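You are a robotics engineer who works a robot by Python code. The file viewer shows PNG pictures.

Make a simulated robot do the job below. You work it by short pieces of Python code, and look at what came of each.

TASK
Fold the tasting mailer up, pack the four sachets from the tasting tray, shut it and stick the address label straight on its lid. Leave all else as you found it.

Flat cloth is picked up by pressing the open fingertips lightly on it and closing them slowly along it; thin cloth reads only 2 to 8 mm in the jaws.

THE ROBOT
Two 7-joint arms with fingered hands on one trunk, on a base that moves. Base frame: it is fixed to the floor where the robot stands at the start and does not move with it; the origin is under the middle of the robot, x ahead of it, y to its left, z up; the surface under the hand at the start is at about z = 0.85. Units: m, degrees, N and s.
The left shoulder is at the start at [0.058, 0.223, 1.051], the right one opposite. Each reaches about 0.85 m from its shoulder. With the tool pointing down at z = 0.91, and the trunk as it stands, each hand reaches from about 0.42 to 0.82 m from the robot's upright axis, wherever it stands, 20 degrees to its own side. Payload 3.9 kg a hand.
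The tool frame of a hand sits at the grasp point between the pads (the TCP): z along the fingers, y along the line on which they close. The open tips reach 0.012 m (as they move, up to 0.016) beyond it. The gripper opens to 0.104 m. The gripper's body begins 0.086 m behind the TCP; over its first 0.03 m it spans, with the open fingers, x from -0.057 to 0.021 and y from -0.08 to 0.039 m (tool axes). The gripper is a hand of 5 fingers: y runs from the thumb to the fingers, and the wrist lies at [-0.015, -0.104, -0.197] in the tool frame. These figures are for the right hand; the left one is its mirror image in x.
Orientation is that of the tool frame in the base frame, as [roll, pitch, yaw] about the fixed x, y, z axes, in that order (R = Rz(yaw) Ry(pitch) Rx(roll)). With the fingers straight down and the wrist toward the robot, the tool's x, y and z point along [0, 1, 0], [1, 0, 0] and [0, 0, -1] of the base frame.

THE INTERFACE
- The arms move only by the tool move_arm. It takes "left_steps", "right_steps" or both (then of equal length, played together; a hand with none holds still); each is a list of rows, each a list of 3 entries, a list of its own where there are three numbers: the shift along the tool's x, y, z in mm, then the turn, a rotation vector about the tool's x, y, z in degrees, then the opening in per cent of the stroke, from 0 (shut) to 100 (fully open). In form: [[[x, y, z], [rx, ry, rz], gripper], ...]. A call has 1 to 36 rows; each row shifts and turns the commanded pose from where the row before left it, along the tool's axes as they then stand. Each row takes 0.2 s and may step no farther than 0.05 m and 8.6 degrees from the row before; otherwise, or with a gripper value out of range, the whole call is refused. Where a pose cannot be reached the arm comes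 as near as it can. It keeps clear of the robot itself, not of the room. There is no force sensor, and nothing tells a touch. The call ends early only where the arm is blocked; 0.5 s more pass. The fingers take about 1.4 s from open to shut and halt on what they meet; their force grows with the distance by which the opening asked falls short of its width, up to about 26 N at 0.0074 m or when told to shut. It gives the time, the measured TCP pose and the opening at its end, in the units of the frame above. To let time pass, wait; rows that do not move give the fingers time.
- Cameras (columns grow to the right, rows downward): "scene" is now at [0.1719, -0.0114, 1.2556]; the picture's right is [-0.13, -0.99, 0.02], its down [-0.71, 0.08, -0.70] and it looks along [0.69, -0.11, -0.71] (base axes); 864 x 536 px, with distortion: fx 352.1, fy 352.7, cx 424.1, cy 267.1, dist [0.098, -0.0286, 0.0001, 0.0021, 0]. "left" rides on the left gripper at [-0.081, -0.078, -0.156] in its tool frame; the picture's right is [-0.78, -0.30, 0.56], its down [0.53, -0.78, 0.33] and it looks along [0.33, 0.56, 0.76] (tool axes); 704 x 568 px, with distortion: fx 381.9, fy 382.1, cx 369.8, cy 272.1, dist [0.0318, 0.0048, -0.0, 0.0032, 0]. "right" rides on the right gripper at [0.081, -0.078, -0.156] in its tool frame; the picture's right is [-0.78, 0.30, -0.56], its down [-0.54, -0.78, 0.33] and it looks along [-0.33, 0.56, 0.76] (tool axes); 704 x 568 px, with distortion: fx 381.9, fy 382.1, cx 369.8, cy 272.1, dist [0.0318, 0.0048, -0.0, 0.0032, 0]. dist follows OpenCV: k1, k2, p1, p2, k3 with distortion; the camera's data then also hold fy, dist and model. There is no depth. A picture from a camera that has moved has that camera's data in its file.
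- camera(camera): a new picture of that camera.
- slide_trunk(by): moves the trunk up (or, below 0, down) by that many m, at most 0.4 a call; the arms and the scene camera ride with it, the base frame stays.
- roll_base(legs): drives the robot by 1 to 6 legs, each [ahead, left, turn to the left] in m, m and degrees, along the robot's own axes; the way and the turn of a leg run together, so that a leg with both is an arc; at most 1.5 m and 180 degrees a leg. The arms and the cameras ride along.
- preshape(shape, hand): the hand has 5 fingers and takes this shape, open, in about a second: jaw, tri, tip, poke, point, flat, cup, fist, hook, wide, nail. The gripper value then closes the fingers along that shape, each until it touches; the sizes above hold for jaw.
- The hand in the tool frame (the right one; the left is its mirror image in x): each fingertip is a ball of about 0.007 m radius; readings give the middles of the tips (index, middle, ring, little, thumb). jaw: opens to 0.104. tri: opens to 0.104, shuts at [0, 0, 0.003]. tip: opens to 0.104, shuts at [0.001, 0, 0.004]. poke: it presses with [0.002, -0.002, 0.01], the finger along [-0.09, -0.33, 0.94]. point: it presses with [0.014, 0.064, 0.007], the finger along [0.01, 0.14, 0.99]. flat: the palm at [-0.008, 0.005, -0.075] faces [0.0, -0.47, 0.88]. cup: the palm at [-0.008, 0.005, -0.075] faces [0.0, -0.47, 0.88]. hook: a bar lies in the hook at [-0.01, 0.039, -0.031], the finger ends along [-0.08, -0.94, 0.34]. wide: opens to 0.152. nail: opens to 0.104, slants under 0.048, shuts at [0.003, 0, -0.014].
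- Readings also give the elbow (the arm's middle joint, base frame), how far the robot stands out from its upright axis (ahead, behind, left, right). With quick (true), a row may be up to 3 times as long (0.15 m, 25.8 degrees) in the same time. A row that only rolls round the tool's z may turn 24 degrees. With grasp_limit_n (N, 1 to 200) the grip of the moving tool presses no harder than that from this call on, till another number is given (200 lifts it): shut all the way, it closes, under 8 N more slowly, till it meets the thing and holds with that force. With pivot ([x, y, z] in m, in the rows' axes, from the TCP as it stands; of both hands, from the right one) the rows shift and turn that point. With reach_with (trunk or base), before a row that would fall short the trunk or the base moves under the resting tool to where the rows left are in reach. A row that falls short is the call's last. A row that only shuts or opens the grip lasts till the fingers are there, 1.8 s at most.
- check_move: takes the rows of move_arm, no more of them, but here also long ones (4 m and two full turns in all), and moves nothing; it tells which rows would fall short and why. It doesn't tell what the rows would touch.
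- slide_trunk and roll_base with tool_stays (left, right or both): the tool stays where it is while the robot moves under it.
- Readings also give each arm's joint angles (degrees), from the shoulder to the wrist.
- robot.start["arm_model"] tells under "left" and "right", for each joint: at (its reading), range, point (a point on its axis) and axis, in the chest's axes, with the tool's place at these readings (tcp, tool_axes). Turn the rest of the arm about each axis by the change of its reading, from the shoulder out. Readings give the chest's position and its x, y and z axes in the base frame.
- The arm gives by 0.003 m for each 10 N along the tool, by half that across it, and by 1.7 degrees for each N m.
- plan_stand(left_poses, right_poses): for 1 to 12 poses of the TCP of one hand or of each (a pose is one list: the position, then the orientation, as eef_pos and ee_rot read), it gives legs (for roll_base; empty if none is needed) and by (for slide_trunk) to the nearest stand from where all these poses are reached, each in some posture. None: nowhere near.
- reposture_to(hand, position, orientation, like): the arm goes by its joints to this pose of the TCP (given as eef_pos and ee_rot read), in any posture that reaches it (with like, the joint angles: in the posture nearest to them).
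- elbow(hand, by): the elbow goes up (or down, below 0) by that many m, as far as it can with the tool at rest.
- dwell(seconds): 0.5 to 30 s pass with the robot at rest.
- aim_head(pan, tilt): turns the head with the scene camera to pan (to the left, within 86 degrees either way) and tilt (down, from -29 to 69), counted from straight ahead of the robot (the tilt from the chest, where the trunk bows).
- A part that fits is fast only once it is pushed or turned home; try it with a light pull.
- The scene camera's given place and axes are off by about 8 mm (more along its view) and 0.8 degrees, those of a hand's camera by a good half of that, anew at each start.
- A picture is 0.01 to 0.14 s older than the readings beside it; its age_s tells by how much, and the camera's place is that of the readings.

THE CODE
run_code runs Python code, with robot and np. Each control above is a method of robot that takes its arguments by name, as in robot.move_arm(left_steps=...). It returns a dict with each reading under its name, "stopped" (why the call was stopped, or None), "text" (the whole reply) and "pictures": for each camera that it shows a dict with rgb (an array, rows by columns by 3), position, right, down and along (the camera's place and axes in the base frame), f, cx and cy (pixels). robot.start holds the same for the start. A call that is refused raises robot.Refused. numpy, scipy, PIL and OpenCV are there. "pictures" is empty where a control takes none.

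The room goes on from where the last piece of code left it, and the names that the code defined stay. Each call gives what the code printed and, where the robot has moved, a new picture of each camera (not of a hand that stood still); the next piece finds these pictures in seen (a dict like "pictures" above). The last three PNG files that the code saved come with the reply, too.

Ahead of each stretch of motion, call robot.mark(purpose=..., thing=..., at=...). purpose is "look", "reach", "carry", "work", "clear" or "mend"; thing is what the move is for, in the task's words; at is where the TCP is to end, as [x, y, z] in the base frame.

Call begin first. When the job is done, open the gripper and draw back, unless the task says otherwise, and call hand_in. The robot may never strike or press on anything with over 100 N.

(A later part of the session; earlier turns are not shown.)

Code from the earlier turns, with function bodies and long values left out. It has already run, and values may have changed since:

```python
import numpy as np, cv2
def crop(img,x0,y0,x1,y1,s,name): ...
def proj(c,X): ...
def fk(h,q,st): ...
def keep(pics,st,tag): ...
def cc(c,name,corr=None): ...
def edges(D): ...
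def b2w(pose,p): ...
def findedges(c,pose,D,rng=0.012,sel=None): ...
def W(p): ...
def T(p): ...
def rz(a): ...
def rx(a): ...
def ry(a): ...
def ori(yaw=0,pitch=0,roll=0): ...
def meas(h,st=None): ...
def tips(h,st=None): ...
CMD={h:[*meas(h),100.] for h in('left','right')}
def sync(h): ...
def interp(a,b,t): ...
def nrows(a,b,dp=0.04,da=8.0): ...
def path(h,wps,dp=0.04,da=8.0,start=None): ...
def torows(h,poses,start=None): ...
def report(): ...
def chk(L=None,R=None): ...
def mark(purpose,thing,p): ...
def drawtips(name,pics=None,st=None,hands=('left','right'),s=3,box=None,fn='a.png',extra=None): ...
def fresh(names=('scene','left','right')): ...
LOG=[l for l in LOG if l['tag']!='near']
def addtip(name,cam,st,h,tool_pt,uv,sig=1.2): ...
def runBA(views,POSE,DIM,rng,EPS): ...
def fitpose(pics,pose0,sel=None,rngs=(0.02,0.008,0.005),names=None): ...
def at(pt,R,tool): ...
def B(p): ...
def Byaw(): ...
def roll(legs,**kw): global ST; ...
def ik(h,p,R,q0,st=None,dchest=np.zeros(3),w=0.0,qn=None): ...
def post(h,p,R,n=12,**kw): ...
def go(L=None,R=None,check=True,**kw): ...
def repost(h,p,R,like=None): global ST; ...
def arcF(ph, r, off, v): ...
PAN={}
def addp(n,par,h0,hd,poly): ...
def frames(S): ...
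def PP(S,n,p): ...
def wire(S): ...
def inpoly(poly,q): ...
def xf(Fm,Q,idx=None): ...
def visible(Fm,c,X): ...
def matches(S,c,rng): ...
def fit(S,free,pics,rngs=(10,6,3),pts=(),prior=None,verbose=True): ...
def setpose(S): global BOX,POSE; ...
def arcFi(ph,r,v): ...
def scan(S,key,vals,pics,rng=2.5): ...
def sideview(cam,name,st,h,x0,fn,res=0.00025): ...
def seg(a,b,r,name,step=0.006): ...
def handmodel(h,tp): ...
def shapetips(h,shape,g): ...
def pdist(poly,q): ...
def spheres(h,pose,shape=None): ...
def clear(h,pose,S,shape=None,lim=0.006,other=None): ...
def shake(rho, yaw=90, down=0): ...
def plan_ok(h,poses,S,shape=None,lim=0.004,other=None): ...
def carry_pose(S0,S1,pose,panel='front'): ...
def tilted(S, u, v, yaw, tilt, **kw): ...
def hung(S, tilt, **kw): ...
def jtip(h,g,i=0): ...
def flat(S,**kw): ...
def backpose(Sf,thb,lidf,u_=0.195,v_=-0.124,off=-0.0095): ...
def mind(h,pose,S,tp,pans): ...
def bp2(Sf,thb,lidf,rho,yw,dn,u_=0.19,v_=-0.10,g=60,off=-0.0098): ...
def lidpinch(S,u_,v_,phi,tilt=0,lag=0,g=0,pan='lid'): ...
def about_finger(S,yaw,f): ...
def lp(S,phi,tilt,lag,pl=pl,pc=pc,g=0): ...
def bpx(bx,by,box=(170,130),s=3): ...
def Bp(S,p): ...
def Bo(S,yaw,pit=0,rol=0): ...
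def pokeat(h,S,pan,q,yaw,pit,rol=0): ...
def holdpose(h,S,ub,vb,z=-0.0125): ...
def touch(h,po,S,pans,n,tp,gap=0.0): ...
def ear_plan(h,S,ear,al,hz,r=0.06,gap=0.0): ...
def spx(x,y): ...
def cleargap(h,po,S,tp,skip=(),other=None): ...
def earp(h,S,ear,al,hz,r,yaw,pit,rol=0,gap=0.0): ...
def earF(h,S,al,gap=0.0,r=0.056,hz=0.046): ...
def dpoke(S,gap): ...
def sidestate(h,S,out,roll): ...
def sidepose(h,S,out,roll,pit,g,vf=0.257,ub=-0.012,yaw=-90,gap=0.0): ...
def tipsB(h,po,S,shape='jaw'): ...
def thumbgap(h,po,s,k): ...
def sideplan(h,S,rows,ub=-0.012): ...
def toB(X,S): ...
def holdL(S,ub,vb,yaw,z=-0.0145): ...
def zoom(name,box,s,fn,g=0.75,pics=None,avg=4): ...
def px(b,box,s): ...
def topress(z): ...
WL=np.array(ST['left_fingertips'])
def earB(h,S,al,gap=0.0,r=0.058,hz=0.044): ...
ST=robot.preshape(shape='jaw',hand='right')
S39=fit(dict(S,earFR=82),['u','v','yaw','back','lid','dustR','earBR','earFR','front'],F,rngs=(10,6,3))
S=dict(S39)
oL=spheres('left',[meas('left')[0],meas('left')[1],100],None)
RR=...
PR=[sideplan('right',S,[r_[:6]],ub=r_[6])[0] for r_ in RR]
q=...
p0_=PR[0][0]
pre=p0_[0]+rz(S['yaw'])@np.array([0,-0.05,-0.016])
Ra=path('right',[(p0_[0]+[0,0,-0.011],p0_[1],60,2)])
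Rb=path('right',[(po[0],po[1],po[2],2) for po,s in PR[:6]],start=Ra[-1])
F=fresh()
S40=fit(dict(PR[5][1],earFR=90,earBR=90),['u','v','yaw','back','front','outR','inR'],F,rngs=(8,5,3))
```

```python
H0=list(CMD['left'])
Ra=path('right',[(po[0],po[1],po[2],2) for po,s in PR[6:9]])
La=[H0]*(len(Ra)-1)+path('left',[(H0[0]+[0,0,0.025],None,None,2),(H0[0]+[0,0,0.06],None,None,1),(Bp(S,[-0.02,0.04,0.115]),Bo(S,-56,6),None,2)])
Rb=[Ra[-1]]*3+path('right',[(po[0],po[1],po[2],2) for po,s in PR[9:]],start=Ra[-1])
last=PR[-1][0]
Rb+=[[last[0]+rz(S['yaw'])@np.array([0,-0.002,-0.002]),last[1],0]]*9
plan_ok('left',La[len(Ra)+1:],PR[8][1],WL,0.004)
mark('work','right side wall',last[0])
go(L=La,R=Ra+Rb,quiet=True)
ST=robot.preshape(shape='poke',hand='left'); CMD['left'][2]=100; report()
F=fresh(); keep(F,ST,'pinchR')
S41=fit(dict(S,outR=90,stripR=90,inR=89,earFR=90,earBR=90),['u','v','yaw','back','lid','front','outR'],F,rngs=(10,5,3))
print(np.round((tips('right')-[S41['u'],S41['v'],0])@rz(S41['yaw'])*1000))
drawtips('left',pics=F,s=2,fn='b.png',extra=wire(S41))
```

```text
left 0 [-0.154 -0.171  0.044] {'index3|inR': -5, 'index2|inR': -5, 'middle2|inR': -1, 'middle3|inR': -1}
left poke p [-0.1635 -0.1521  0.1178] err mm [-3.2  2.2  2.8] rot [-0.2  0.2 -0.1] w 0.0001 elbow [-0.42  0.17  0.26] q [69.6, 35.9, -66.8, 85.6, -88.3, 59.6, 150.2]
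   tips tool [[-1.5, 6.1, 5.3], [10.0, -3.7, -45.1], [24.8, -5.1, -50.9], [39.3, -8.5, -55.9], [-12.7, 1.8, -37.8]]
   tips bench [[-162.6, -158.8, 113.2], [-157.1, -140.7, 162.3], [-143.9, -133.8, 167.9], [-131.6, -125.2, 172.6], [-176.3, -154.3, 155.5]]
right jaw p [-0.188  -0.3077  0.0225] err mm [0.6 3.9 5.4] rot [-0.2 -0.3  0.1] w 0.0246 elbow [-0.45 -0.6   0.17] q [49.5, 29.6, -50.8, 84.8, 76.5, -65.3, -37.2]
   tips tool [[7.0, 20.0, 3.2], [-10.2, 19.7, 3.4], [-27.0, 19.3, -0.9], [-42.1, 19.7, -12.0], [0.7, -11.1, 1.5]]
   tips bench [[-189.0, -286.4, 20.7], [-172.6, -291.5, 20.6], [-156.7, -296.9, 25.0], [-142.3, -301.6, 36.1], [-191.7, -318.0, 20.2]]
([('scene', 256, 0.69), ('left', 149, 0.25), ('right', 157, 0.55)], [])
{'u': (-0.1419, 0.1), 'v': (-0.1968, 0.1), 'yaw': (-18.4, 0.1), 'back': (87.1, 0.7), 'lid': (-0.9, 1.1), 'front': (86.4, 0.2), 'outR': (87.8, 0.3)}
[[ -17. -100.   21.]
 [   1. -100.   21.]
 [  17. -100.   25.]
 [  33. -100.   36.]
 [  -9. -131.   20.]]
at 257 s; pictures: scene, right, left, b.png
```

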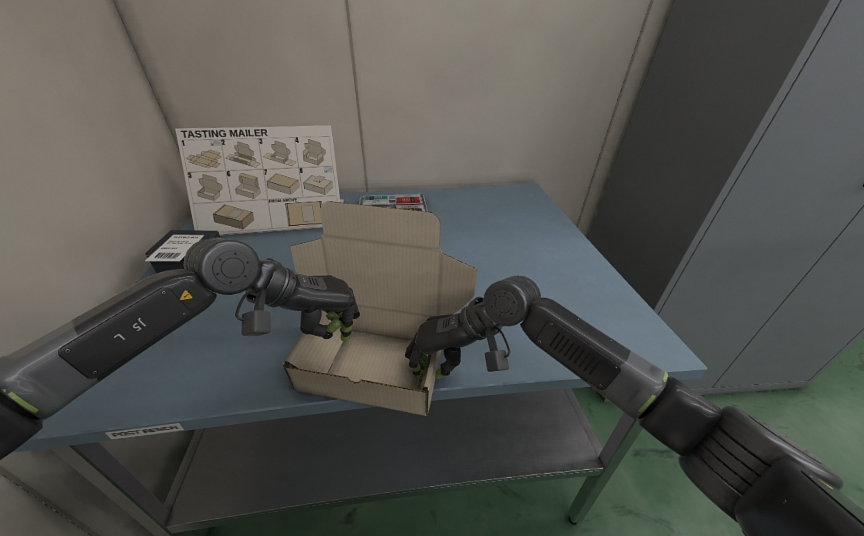

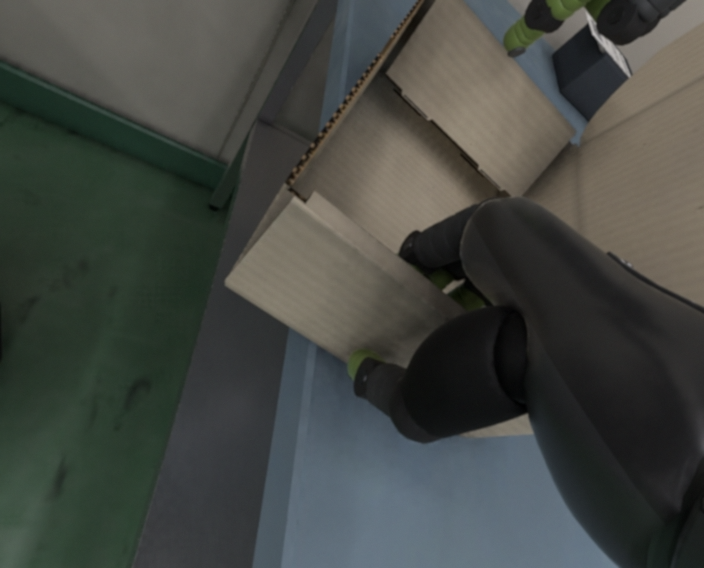

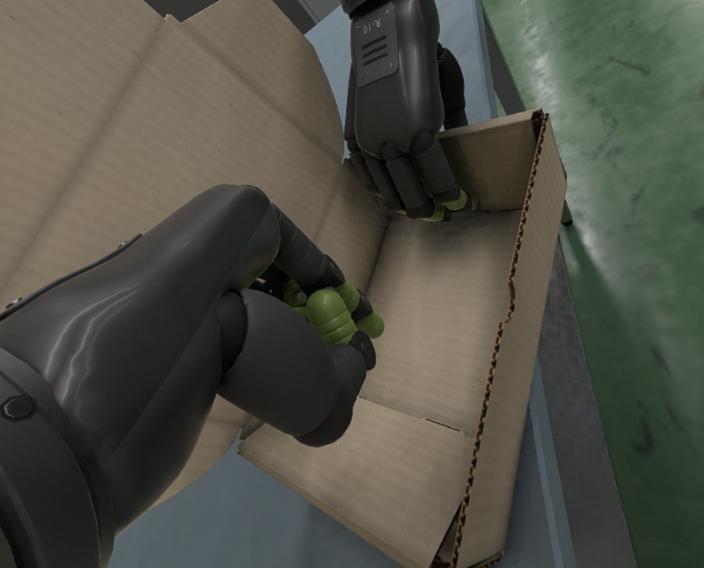

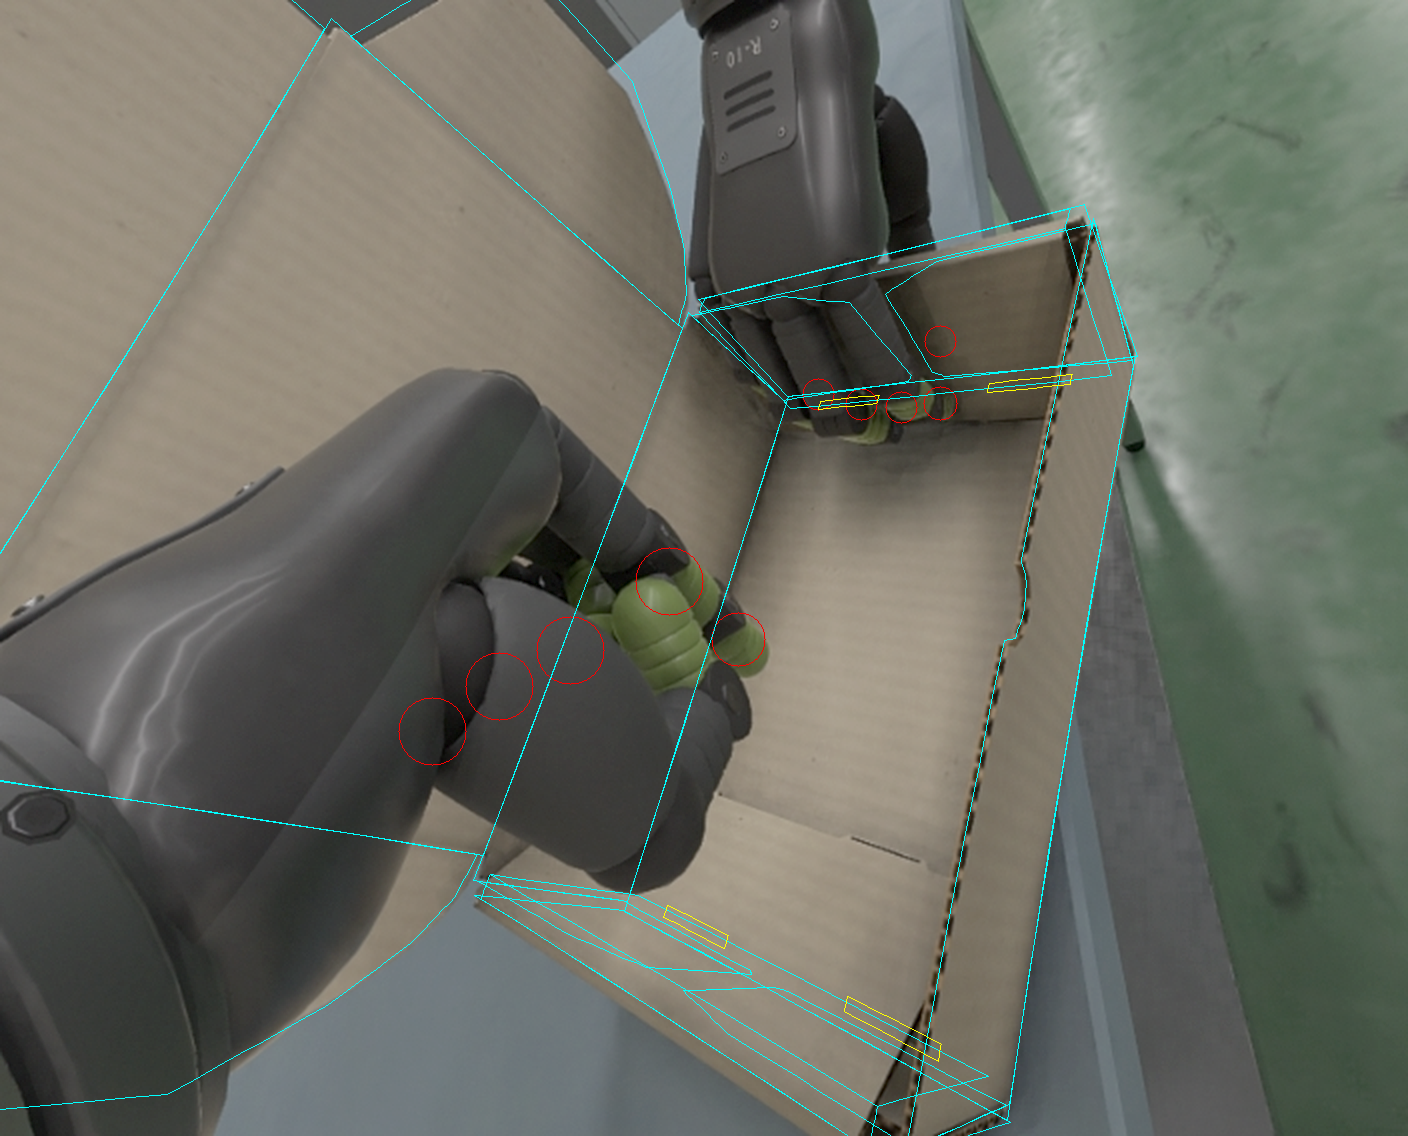

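```python
pm=meas('right')[0].copy(); pm[2]+=0.001
go(R=path('right',[(pm,None,0,2)])+[[pm,CMD['right'][1],0]]*6)
F=fresh()
S41=fit(dict(S41,stripL=66,inL=66,outL=87),['u','v','yaw','back','lid','front','outR','inR','inL','outL'],F,rngs=(8,5,3))
print(np.round((tips('right')-[S41['u'],S41['v'],0])@rz(S41['yaw'])*1000))
zoom('left',(380,170,560,250),7,'a.png')
zoom('left',(400,400,560,568),7,'b.png')
```

```text
t 260.3
left poke p [-0.1622 -0.1533  0.1165] err mm [-2.   1.   1.5] rot [-0.2  0.2 -0.1] w 0.0001 elbow [-0.42  0.17  0.26] q [69.6, 36.0, -66.8, 85.8, -88.4, 59.6, 150.3]
   tips tool [[-1.4, 1.5, 3.4], [8.3, -3.6, -46.6], [25.7, -7.3, -55.3], [36.9, -8.0, -61.2], [-6.4, -3.2, -41.1]]
   tips bench [[-162.9, -155.5, 113.3], [-157.5, -142.5, 162.5], [-142.7, -132.2, 170.8], [-132.7, -127.2, 176.6], [-171.0, -148.4, 157.0]]
right jaw p [-0.1892 -0.3069  0.0253] err mm [-1.3  0.8  1.8] rot [ 0.2 -0.1  0.2] w 0.0115 elbow [-0.45 -0.61  0.17] q [49.8, 29.5, -51.0, 85.6, 76.1, -66.0, -36.0]
   tips tool [[6.5, 14.4, 4.1], [-11.2, 13.2, 3.1], [-26.8, 14.2, -1.8], [-42.8, 12.8, -11.4], [-0.3, -4.5, 1.5]]
   tips bench [[-191.3, -291.0, 22.2], [-174.7, -297.3, 23.1], [-159.5, -301.0, 28.1], [-144.8, -307.5, 37.6], [-190.2, -311.2, 23.5]]
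([('scene', 267, 0.71), ('left', 133, 0.46), ('right', 167, 0.51)], [])
{'u': (-0.1395, 0.2), 'v': (-0.1912, 0.3), 'yaw': (-19.3, 0.1), 'back': (84.7, 0.7), 'lid': (2.5, 1.0), 'front': (87.1, 0.3), 'outR': (84.6, 0.4), 'inR': (91.2, 1.9), 'inL': (69.3, 1.3), 'outL': (87.8, 0.3)}
[[ -16. -111.   22.]
 [   2. -112.   23.]
 [  17. -110.   28.]
 [  34. -112.   38.]
 [  -8. -130.   24.]]
at 260 s; pictures: scene, right, a.png, b.png
```

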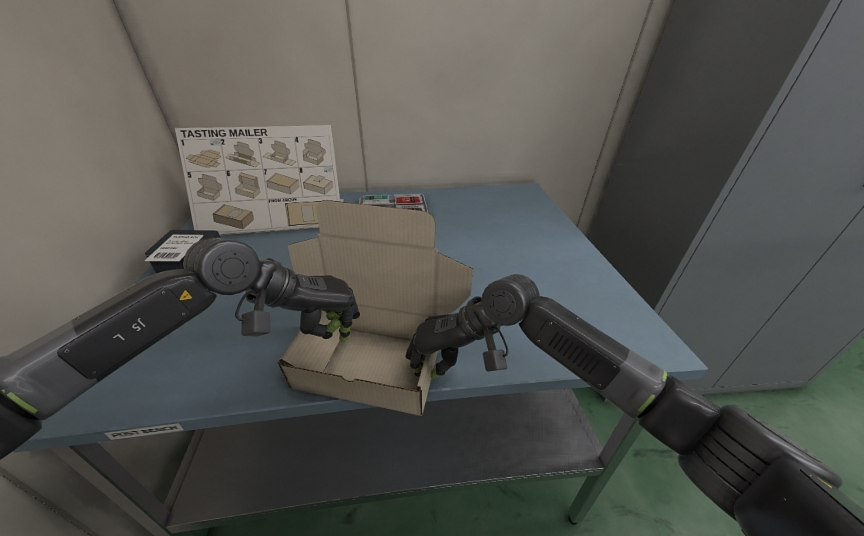

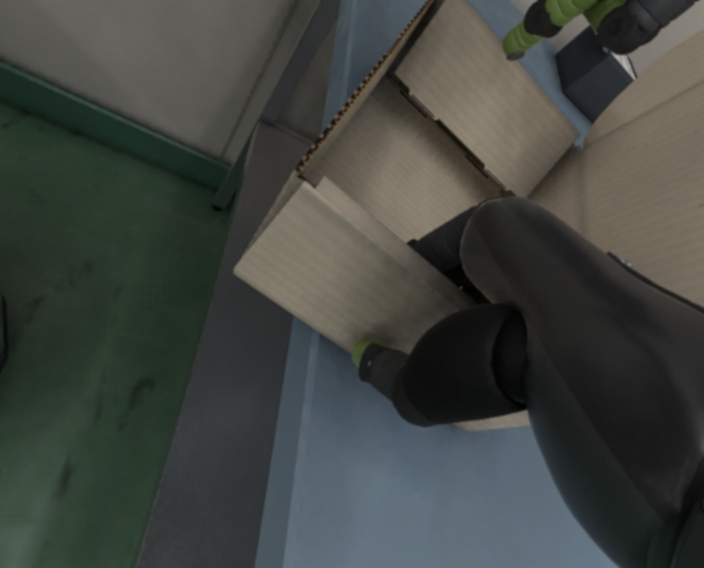

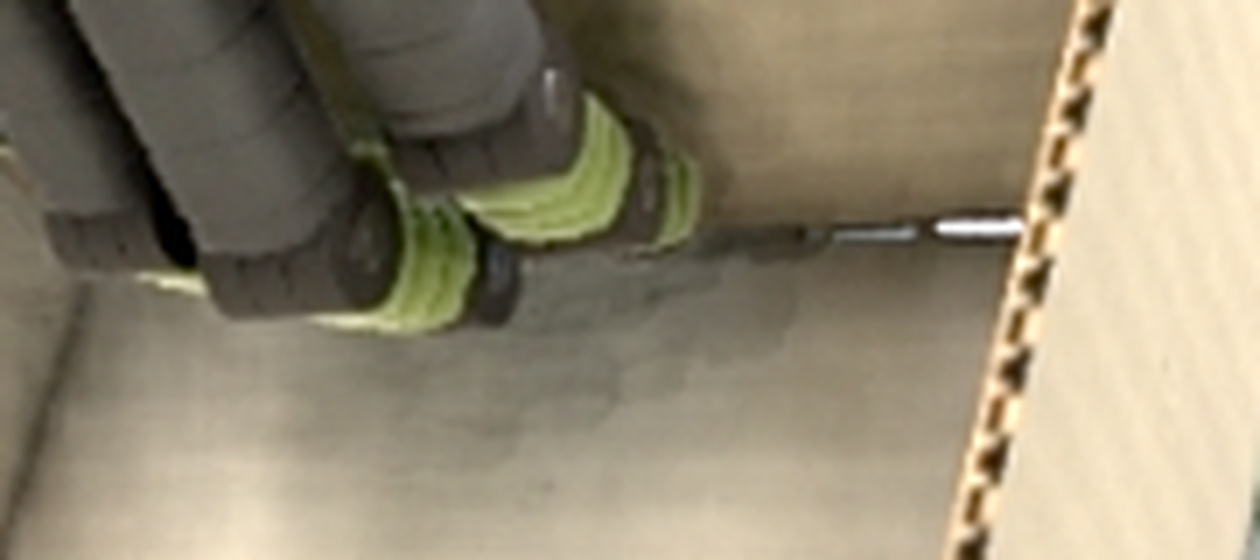

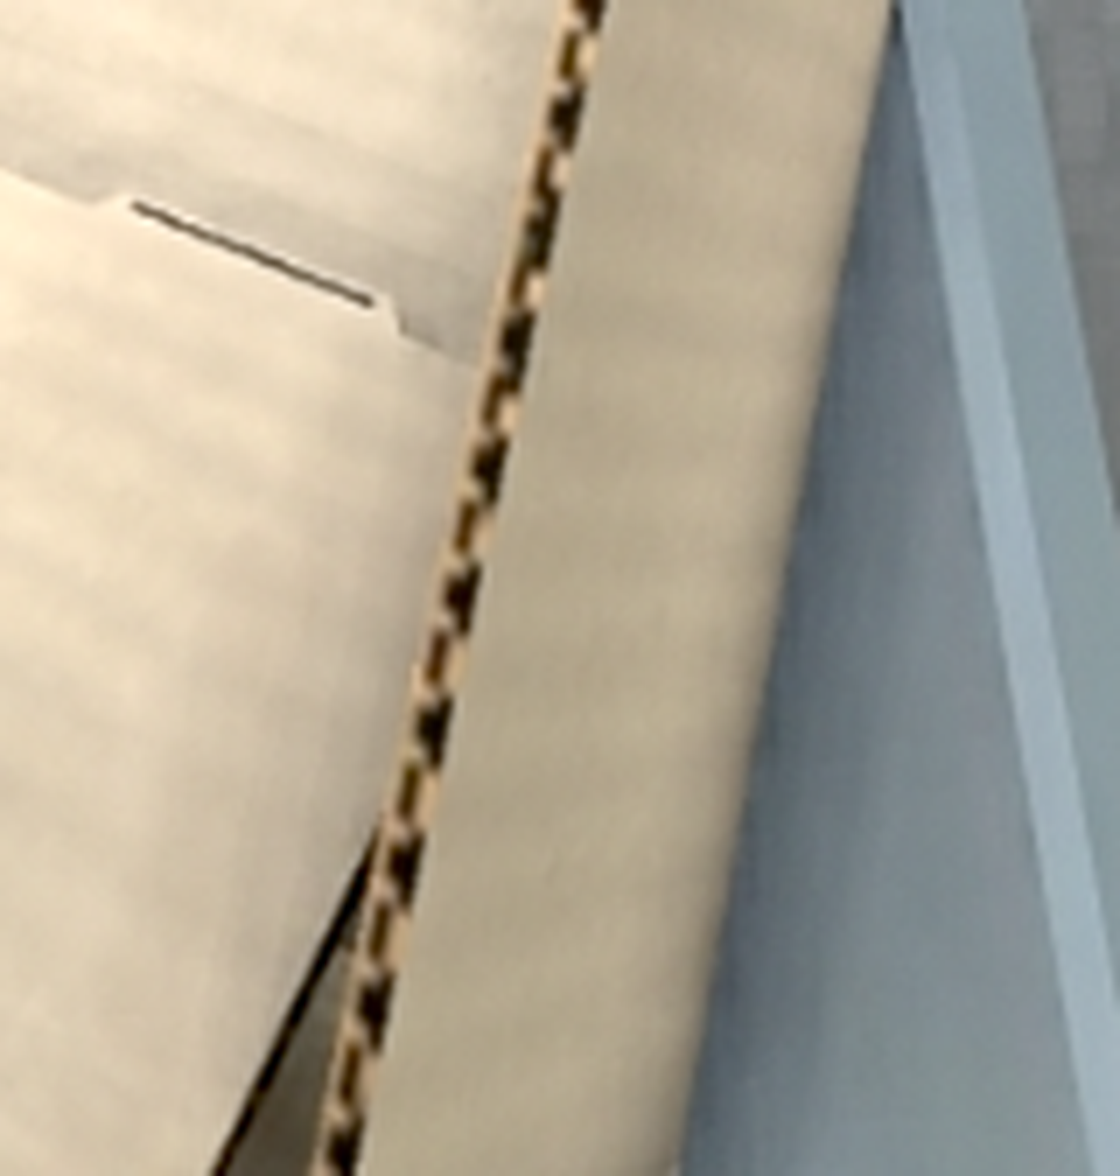

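```python
import inspect
F=fresh()
report()
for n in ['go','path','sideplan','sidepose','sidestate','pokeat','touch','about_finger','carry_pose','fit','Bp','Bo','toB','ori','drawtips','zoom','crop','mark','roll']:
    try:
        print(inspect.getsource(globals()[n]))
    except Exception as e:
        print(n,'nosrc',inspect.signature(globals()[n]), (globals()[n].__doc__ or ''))
print(S41)
from PIL import Image
for k in F: Image.fromarray(F[k]['rgb']).save(f'/tmp/{k}.png')
```

```text
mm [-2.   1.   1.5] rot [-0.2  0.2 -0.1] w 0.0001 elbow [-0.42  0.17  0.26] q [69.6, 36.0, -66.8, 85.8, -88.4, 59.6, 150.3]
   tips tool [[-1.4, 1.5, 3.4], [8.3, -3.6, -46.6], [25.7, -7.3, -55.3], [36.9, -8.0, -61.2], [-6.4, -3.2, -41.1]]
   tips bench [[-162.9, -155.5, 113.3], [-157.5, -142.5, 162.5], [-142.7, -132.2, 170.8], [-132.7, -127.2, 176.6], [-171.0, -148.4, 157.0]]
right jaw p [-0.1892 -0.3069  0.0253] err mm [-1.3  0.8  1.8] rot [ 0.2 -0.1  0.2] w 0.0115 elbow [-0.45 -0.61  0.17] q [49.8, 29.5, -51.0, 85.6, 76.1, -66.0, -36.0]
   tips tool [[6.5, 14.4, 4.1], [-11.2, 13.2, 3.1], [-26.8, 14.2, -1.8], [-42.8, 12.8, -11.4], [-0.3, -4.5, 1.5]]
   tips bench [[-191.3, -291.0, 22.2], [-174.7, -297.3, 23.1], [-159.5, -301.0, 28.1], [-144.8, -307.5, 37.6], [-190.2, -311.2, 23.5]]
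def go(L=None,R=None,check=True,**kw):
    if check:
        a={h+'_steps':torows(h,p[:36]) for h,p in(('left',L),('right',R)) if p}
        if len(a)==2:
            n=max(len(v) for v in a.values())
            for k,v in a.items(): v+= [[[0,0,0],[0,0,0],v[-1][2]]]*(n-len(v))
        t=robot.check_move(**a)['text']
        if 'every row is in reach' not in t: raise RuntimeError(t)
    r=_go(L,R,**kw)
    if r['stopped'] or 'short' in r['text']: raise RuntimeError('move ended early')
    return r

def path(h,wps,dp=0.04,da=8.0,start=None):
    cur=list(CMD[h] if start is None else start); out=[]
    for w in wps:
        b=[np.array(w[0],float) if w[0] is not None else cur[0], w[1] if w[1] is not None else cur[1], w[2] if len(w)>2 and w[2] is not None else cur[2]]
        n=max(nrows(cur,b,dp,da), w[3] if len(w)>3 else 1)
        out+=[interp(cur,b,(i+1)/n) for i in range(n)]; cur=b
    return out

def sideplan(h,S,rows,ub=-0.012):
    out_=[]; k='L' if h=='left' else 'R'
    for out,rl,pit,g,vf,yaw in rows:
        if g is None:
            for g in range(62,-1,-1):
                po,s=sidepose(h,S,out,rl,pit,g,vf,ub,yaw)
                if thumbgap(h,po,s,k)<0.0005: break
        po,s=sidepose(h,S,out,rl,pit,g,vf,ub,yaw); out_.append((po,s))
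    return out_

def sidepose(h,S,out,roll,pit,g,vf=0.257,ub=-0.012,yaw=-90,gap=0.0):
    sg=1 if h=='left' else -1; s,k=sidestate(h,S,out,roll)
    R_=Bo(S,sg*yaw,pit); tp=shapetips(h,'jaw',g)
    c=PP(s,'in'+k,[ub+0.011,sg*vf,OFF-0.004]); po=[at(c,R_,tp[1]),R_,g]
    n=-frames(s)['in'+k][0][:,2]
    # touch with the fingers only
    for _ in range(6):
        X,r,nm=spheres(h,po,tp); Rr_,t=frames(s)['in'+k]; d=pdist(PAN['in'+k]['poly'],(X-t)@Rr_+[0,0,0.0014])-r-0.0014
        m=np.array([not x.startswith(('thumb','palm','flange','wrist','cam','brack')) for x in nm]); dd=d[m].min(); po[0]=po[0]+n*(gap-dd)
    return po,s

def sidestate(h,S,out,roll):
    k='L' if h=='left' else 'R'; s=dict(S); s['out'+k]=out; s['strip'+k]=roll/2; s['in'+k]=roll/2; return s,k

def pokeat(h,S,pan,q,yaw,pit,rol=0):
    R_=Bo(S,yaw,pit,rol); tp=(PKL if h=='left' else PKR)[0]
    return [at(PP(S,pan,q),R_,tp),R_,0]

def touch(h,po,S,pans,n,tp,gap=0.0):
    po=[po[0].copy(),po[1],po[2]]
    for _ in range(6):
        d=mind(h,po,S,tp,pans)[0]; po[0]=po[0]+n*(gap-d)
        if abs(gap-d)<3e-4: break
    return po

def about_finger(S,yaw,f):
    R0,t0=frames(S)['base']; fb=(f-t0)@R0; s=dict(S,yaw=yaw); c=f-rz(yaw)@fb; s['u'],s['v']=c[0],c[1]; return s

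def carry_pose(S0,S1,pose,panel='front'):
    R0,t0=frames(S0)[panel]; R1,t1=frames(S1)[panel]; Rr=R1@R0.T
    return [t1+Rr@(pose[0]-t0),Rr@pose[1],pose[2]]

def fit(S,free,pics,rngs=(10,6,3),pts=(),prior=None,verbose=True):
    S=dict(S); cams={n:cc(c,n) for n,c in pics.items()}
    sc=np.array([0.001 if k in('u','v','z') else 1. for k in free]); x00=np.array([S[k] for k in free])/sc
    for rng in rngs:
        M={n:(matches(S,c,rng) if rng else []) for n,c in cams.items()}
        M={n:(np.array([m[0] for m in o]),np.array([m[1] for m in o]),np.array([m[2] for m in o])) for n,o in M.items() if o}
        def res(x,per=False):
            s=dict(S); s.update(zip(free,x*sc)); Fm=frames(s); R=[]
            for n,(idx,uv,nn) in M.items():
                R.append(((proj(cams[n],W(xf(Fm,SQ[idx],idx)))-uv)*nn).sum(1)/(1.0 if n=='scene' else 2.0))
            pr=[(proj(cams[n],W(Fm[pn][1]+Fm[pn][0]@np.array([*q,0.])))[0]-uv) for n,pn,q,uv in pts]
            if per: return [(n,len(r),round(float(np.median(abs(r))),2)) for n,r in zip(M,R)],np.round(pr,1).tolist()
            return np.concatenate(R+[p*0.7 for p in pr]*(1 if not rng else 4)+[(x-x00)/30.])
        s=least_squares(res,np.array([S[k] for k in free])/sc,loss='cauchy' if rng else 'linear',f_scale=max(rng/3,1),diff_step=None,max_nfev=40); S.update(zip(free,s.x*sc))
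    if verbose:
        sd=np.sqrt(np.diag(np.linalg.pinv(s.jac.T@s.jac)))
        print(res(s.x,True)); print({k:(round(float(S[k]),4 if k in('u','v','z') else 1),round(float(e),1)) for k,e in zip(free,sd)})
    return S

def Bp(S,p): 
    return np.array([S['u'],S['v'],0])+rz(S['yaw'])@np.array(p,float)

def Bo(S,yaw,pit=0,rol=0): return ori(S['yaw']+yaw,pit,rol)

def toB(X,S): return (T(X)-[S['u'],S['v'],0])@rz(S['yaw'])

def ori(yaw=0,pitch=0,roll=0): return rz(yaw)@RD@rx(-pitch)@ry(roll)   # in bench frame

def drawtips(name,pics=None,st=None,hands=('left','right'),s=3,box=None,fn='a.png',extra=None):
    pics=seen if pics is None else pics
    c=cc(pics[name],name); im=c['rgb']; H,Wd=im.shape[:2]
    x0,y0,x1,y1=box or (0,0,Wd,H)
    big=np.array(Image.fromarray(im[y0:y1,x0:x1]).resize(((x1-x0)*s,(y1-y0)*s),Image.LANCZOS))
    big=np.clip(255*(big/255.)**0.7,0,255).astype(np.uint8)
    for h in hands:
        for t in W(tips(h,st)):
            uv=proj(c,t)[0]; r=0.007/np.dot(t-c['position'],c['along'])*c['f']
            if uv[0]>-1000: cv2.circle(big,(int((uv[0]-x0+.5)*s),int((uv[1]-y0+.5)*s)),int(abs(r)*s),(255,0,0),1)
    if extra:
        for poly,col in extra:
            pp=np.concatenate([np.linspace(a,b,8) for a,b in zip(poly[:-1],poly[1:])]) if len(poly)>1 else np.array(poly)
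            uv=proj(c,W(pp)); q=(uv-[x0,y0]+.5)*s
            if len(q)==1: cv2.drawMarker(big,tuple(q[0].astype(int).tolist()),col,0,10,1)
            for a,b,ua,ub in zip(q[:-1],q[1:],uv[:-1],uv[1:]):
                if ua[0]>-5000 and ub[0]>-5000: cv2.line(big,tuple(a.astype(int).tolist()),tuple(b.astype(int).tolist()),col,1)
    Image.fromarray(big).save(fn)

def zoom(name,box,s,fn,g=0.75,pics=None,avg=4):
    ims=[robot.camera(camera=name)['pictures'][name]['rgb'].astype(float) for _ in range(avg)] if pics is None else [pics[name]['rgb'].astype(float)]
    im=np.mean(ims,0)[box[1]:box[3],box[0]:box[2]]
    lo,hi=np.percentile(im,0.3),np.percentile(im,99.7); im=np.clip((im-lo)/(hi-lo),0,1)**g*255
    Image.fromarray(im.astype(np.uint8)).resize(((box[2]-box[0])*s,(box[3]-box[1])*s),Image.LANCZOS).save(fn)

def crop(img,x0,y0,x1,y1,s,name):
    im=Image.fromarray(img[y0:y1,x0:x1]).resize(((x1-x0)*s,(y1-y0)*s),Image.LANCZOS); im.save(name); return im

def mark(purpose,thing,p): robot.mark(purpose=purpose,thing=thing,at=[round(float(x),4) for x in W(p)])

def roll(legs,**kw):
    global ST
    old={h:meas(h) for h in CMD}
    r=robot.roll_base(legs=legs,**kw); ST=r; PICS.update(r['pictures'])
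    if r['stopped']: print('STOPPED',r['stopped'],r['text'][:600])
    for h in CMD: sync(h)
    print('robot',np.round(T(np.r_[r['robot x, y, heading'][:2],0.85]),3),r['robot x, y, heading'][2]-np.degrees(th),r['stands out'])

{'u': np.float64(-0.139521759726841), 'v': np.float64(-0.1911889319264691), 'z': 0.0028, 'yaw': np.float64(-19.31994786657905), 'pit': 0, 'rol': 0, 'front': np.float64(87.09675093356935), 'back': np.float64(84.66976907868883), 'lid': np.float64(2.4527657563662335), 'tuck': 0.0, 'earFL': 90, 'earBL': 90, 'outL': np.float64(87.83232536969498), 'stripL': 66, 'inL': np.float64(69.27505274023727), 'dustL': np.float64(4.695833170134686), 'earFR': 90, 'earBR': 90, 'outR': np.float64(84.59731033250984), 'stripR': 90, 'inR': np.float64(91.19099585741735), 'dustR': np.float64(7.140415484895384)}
at 260 s; pictures: scene.png, left.png, right.png
```

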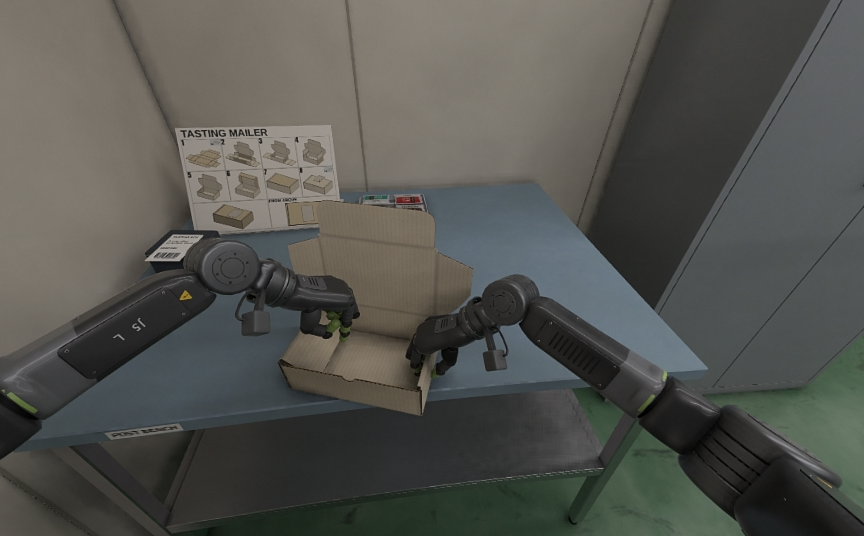

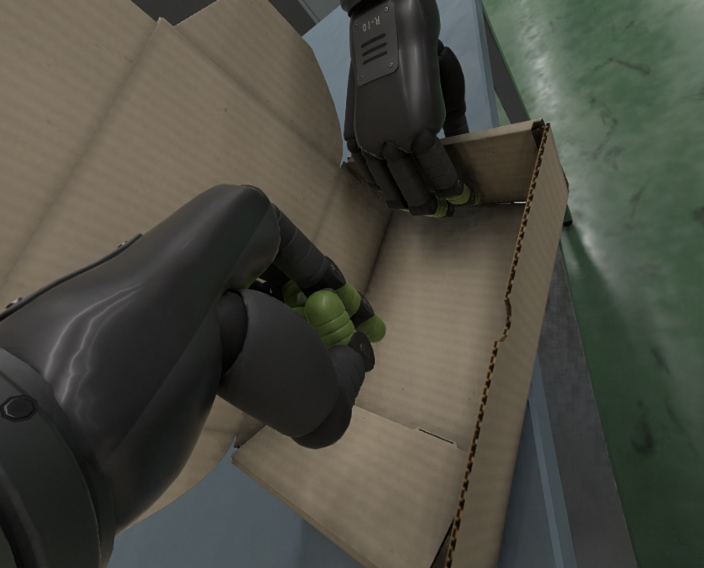

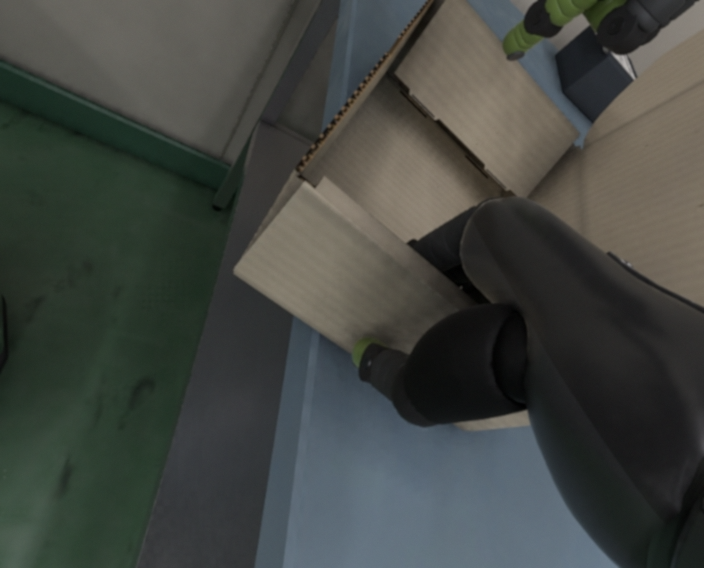

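```python
zoom('left',(340,100,580,260),5,'a.png')
zoom('left',(220,380,500,568),4,'b.png')
zoom('right',(280,0,600,220),4,'c.png')
print({k:(v['poly'].min(0).round(4).tolist(),v['poly'].max(0).round(4).tolist()) for k,v in PAN.items()})
print(list(LOG.keys()) if isinstance(LOG,dict) else len(LOG))
```

```text
{'base': ([-0.0797, -0.1243, 0.0], [0.0797, 0.1243, 0.0]), 'front': ([-0.1546, -0.1205, 0.0], [-0.0797, 0.1205, 0.0]), 'back': ([0.0797, -0.1205, 0.0], [0.1545, 0.1205, 0.0]), 'lid': ([0.1545, -0.112, 0.0], [0.309, 0.112, 0.0]), 'tuck': ([0.309, -0.1078, 0.0], [0.379, 0.1078, 0.0]), 'earFL': ([-0.1525, 0.1205, 0.0], [-0.0825, 0.1955, 0.0]), 'earBL': ([0.0825, 0.1205, 0.0], [0.1525, 0.1955, 0.0]), 'outL': ([-0.0805, 0.1243, 0.0], [0.0805, 0.1987, 0.0]), 'stripL': ([-0.0765, 0.1987, 0.0], [0.0765, 0.2066, 0.0]), 'inL': ([-0.0765, 0.2066, 0.0], [0.0765, 0.279, 0.0]), 'dustL': ([0.157, 0.112, 0.0], [0.303, 0.1786, 0.0]), 'earFR': ([-0.1525, -0.1955, 0.0], [-0.0825, -0.1205, 0.0]), 'earBR': ([0.0825, -0.1955, 0.0], [0.1525, -0.1205, 0.0]), 'outR': ([-0.0805, -0.1987, 0.0], [0.0805, -0.1243, 0.0]), 'stripR': ([-0.0765, -0.2066, 0.0], [0.0765, -0.1987, 0.0]), 'inR': ([-0.0765, -0.279, 0.0], [0.0765, -0.2066, 0.0]), 'dustR': ([0.157, -0.1786, 0.0], [0.303, -0.112, 0.0])}
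30
at 260 s; pictures: a.png, b.png, c.png
```

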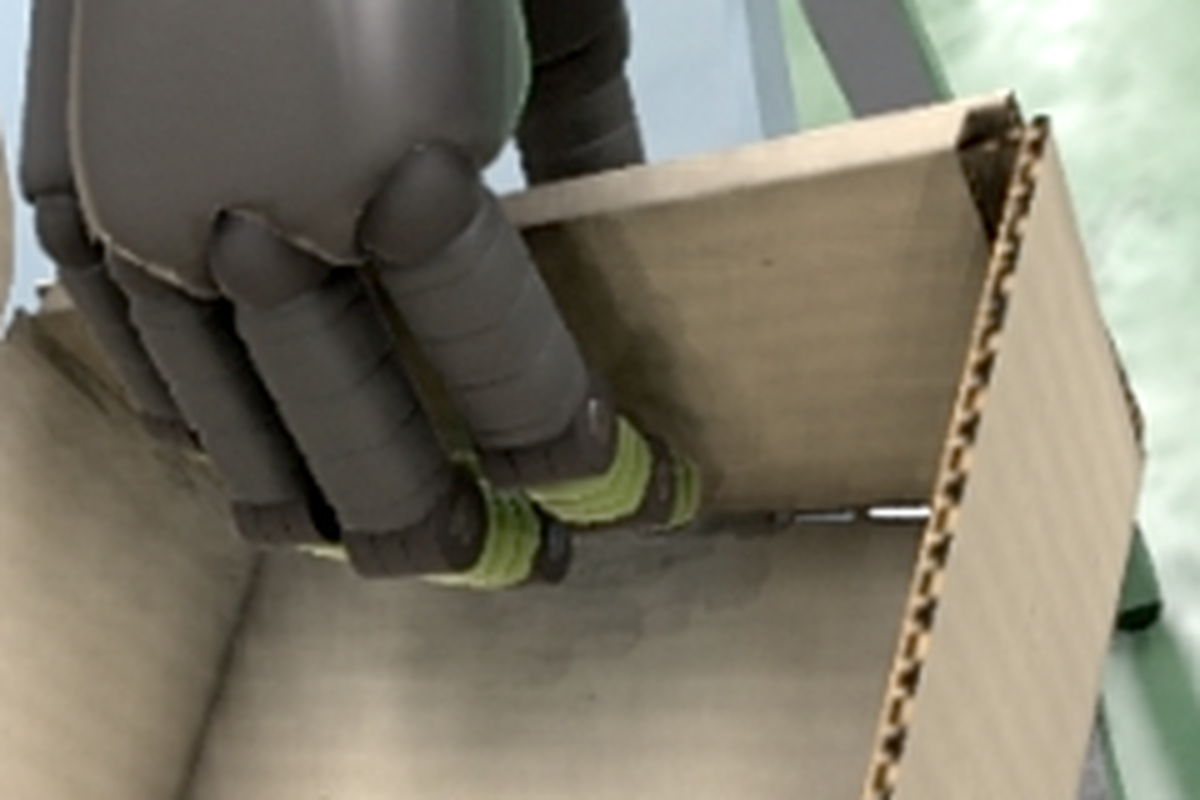

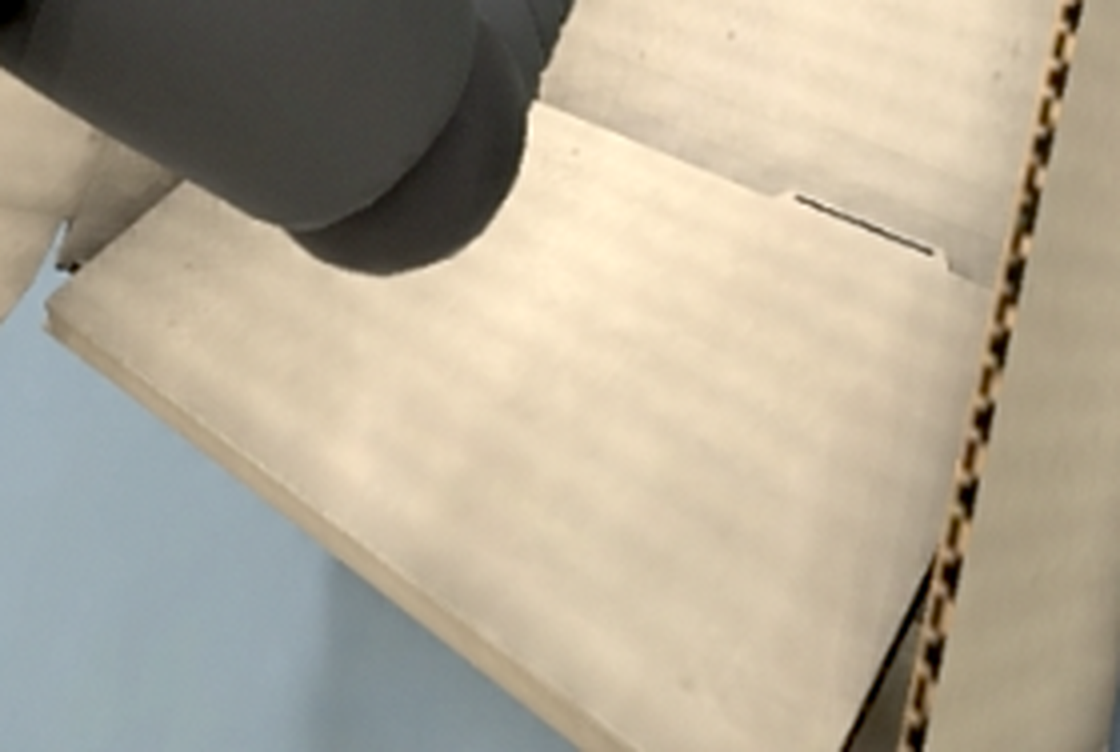

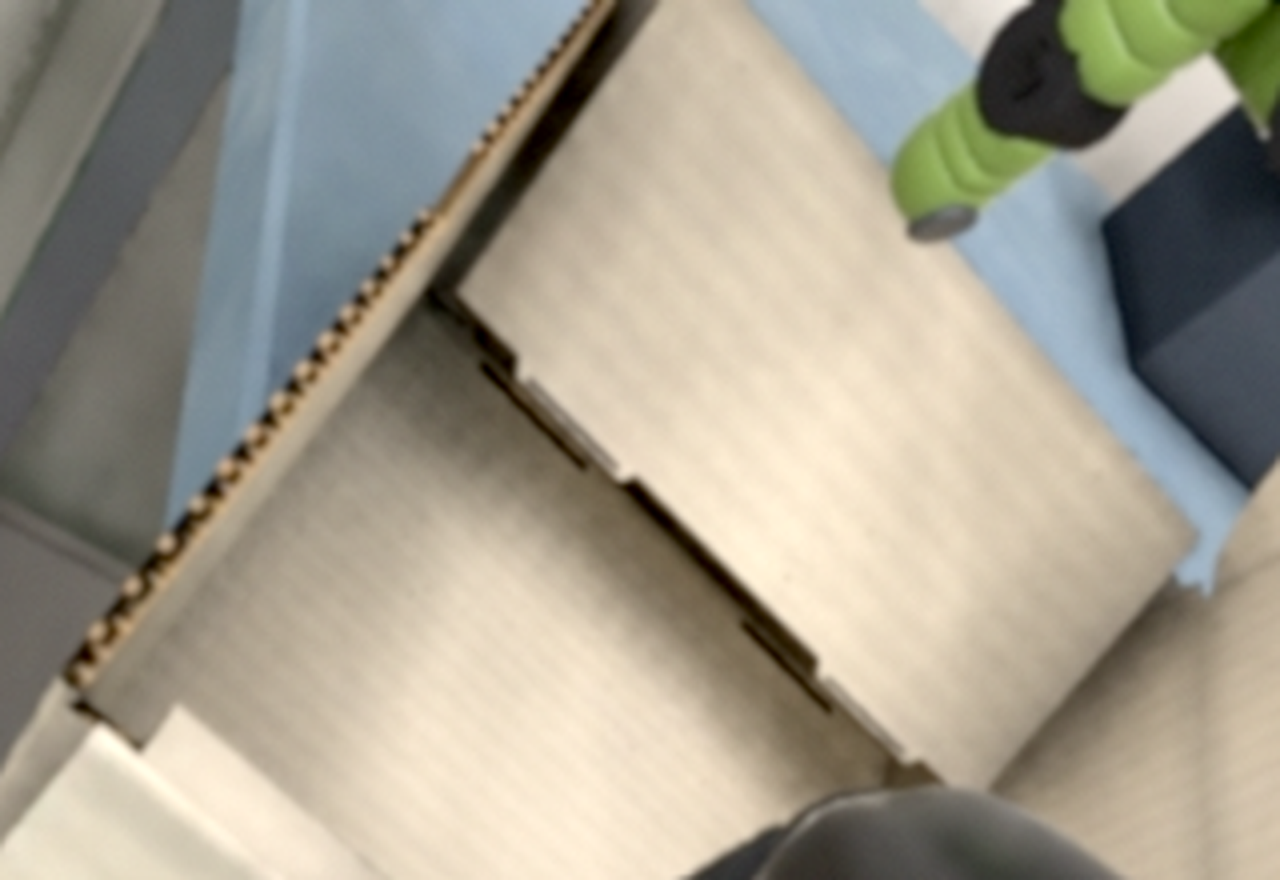

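```python
for i,e in enumerate(LOG):
    tag=[x for x in e if isinstance(x,str)] if isinstance(e,(tuple,list)) else e.keys()
    try:
        Fp=[x for x in e if isinstance(x,dict) and 'scene' in x][0]; st=[x for x in e if isinstance(x,dict) and 'text' in x][0]
        print(i,tag,np.round(T(np.array(Fp['scene']['position'])),3),st.get('time'))
    except Exception as ex: print(i,tag,ex)
print(ST['text'][:2500])
im=robot.start['pictures']['scene']['rgb']; Image.fromarray(im).save('a.png')
```

```text
0 dict_keys(['name', 'cam', 'st', 'tag']) list index out of range
1 dict_keys(['name', 'cam', 'st', 'tag']) list index out of range
2 dict_keys(['name', 'cam', 'st', 'tag']) list index out of range
3 dict_keys(['name', 'cam', 'st', 'tag']) list index out of range
4 dict_keys(['name', 'cam', 'st', 'tag']) list index out of range
5 dict_keys(['name', 'cam', 'st', 'tag']) list index out of range
6 dict_keys(['name', 'cam', 'st', 'tag']) list index out of range
7 dict_keys(['name', 'cam', 'st', 'tag']) list index out of range
8 dict_keys(['name', 'cam', 'st', 'tag']) list index out of range
9 dict_keys(['name', 'cam', 'st', 'tag']) list index out of range
10 dict_keys(['name', 'cam', 'st', 'tag']) list index out of range
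11 dict_keys(['name', 'cam', 'st', 'tag']) list index out of range
12 dict_keys(['name', 'cam', 'st', 'tag']) list index out of range
13 dict_keys(['name', 'cam', 'st', 'tag']) list index out of range
14 dict_keys(['name', 'cam', 'st', 'tag']) list index out of range
15 dict_keys(['name', 'cam', 'st', 'tag']) list index out of range
16 dict_keys(['name', 'cam', 'st', 'tag']) list index out of range
17 dict_keys(['name', 'cam', 'st', 'tag']) list index out of range
18 dict_keys(['name', 'cam', 'st', 'tag']) list index out of range
19 dict_keys(['name', 'cam', 'st', 'tag']) list index out of range
20 dict_keys(['name', 'cam', 'st', 'tag']) list index out of range
21 dict_keys(['name', 'cam', 'st', 'tag']) list index out of range
22 dict_keys(['name', 'cam', 'st', 'tag']) list index out of range
23 dict_keys(['name', 'cam', 'st', 'tag']) list index out of range
24 dict_keys(['name', 'cam', 'st', 'tag']) list index out of range
25 dict_keys(['name', 'cam', 'st', 'tag']) list index out of range
26 dict_keys(['name', 'cam', 'st', 'tag']) list index out of range
27 dict_keys(['name', 'cam', 'st', 'tag']) list index out of range
28 dict_keys(['name', 'cam', 'st', 'tag']) list index out of range
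29 dict_keys(['name', 'cam', 'st', 'tag']) list index out of range
time_s: 260.3
left_eef_pos: [0.3403, -0.0873, 0.9665]
left_ee_rot: [173.8, -0.2, -0.9]
left_gripper_width: 0.0001
left_shape: poke
left_fingertips: [[-0.0014, 0.0015, 0.0034], [0.0083, -0.0036, -0.0466], [0.0257, -0.0073, -0.0553], [0.0369, -0.008, -0.0612], [-0.0064, -0.0032, -0.0411]]
left_joint angles: [69.6, 36.0, -66.8, 85.8, -88.4, 59.6, 150.3]
left_elbow: [0.2133, 0.3042, 1.1139]
right_eef_pos: [0.2607, -0.2214, 0.8753]
right_ee_rot: [176.2, 0.1, 142.8]
right_gripper_width: 0.0115
right_shape: jaw
right_fingertips: [[0.0065, 0.0144, 0.0041], [-0.0112, 0.0132, 0.0031], [-0.0268, 0.0142, -0.0018], [-0.0428, 0.0128, -0.0114], [-0.0003, -0.0045, 0.0015]]
right_joint angles: [49.8, 29.5, -51.0, 85.6, 76.1, -66.0, -36.0]
right_elbow: [-0.0871, -0.4089, 1.0235]
right joints allow a turn about the tool's z of: [130.0, -130.0]
trunk travel left (down, up): [-0.323, 0.069]
robot x, y, heading: [-0.1826, 0.0264, -20.3]
stands out: [0.595, 0.353, 0.479, 0.452]
chest position: [-0.2066, 0.0327, 1.2085]
chest axes: [[0.9368, -0.3493, -0.0204], [0.3493, 0.937, -0.0001], [0.0192, -0.007, 0.9998]]
head pan, tilt: [-7.5, 35.7]
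at 260 s; pictures: a.png
```

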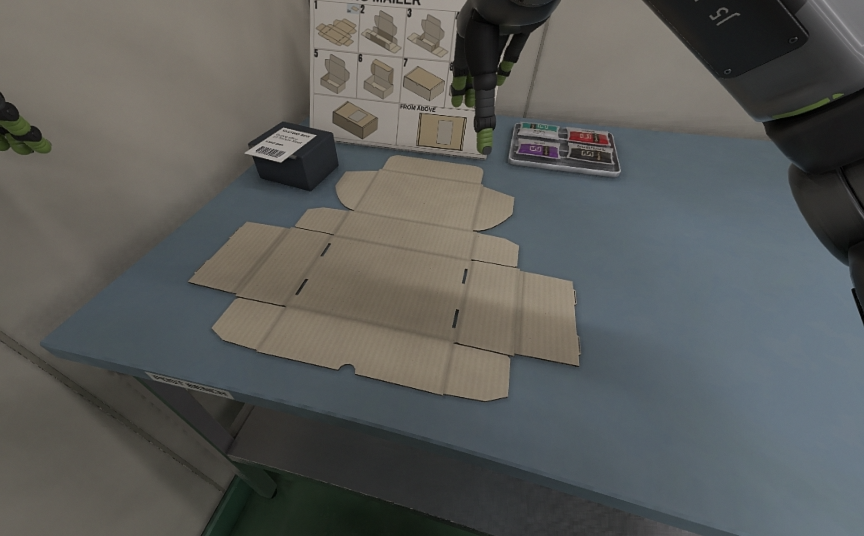

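```python
for i,e in enumerate(LOG):
    c=cc(e['cam'],e['name']); uv=proj(c,W(np.array([[0.48,-0.28,0.01],[0.25,0.27,0.08]])))
    print(i,e['name'],e['tag'],e['st']['time_s'],np.round(T(np.array(c['position'])),3),np.round(uv).tolist())
c0=cc(robot.start['pictures']['scene'],'scene')
crop(c0['rgb'],495,110,635,190,9,'a.png')
crop(c0['rgb'],235,105,355,200,9,'b.png')
crop(c0['rgb'],300,0,500,165,6,'c.png')
```

```text
0 scene start 0.0 [-0.343 -0.134  0.406] [[566.0, 151.0], [289.0, 135.0]]
1 right start 0.0 [-0.041 -0.048  0.389] [[504.0, 289.0], [162.0, -35.0]]
2 left start 0.0 [-0.204  0.188  0.373] [[-10000.0, -10000.0], [448.0, 9.0]]
3 scene raised 4.3 [-0.448 -0.199  0.583] [[412.0, 234.0], [173.0, 275.0]]
4 right raised 4.3 [-0.06  -0.224  0.537] [[326.0, 156.0], [-10000.0, -10000.0]]
5 left raised 4.3 [-0.129  0.055  0.523] [[602.0, -43.0], [346.0, 248.0]]
6 scene near 8.3 [-0.448 -0.2    0.58 ] [[411.0, 233.0], [173.0, 274.0]]
7 left near 8.3 [-0.099  0.073  0.197] [[173.0, 87.0], [-60.0, 648.0]]
8 right near 8.3 [-0.217 -0.211  0.288] [[508.0, 106.0], [128.0, -378.0]]
9 scene corners 47.2 [-0.49  -0.198  0.579] [[410.0, 225.0], [181.0, 262.0]]
10 right corners 47.2 [-0.012 -0.14   0.186] [[567.0, -2.0], [-10000.0, -10000.0]]
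11 left corners 47.2 [-0.058  0.12   0.177] [[-10000.0, -10000.0], [101.0, 49.0]]
12 scene overbendF 70.6 [-0.495 -0.2    0.579] [[410.0, 225.0], [181.0, 262.0]]
13 left overbendF 70.6 [-0.102 -0.028  0.146] [[-24.0, 399.0], [-10000.0, -10000.0]]
14 right overbendF 70.6 [-0.252 -0.093  0.119] [[416.0, 265.0], [94.0, -30.0]]
15 scene pulledF 79.1 [-0.493 -0.2    0.579] [[410.0, 225.0], [181.0, 262.0]]
16 left pulledF 79.1 [-0.101 -0.026  0.145] [[-25.0, 401.0], [-10000.0, -10000.0]]
17 right pulledF 79.1 [-0.296 -0.097  0.176] [[486.0, 128.0], [149.0, -280.0]]
18 scene sprungL 203.5 [-0.591 -0.242  0.579] [[396.0, 210.0], [180.0, 239.0]]
19 left sprungL 203.5 [-0.262 -0.101  0.25 ] [[36.0, 411.0], [-10000.0, -10000.0]]
20 right sprungL 203.5 [-0.239 -0.635  0.222] [[604.0, 316.0], [440.0, 103.0]]
21 scene pinchL2 209.8 [-0.59  -0.24   0.578] [[396.0, 210.0], [180.0, 239.0]]
22 left pinchL2 209.8 [-0.177  0.039  0.167] [[-128.0, 639.0], [-10000.0, -10000.0]]
23 right pinchL2 209.8 [-0.291 -0.266  0.193] [[758.0, 519.0], [556.0, 135.0]]
24 scene pressedL 219.0 [-0.59  -0.24   0.578] [[396.0, 210.0], [180.0, 239.0]]
25 left pressedL 219.0 [-0.178  0.039  0.164] [[-123.0, 637.0], [-10000.0, -10000.0]]
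26 right pressedL 219.0 [-0.274 -0.294  0.199] [[772.0, 573.0], [556.0, 167.0]]
27 scene pinchR 257.0 [-0.592 -0.24   0.579] [[396.0, 210.0], [180.0, 239.0]]
28 left pinchR 257.0 [-0.272 -0.087  0.26 ] [[105.0, 343.0], [-10000.0, -10000.0]]
29 right pinchR 257.0 [-0.289 -0.369  0.167] [[776.0, 435.0], [622.0, 51.0]]
at 260 s; pictures: a.png, b.png, c.png
```

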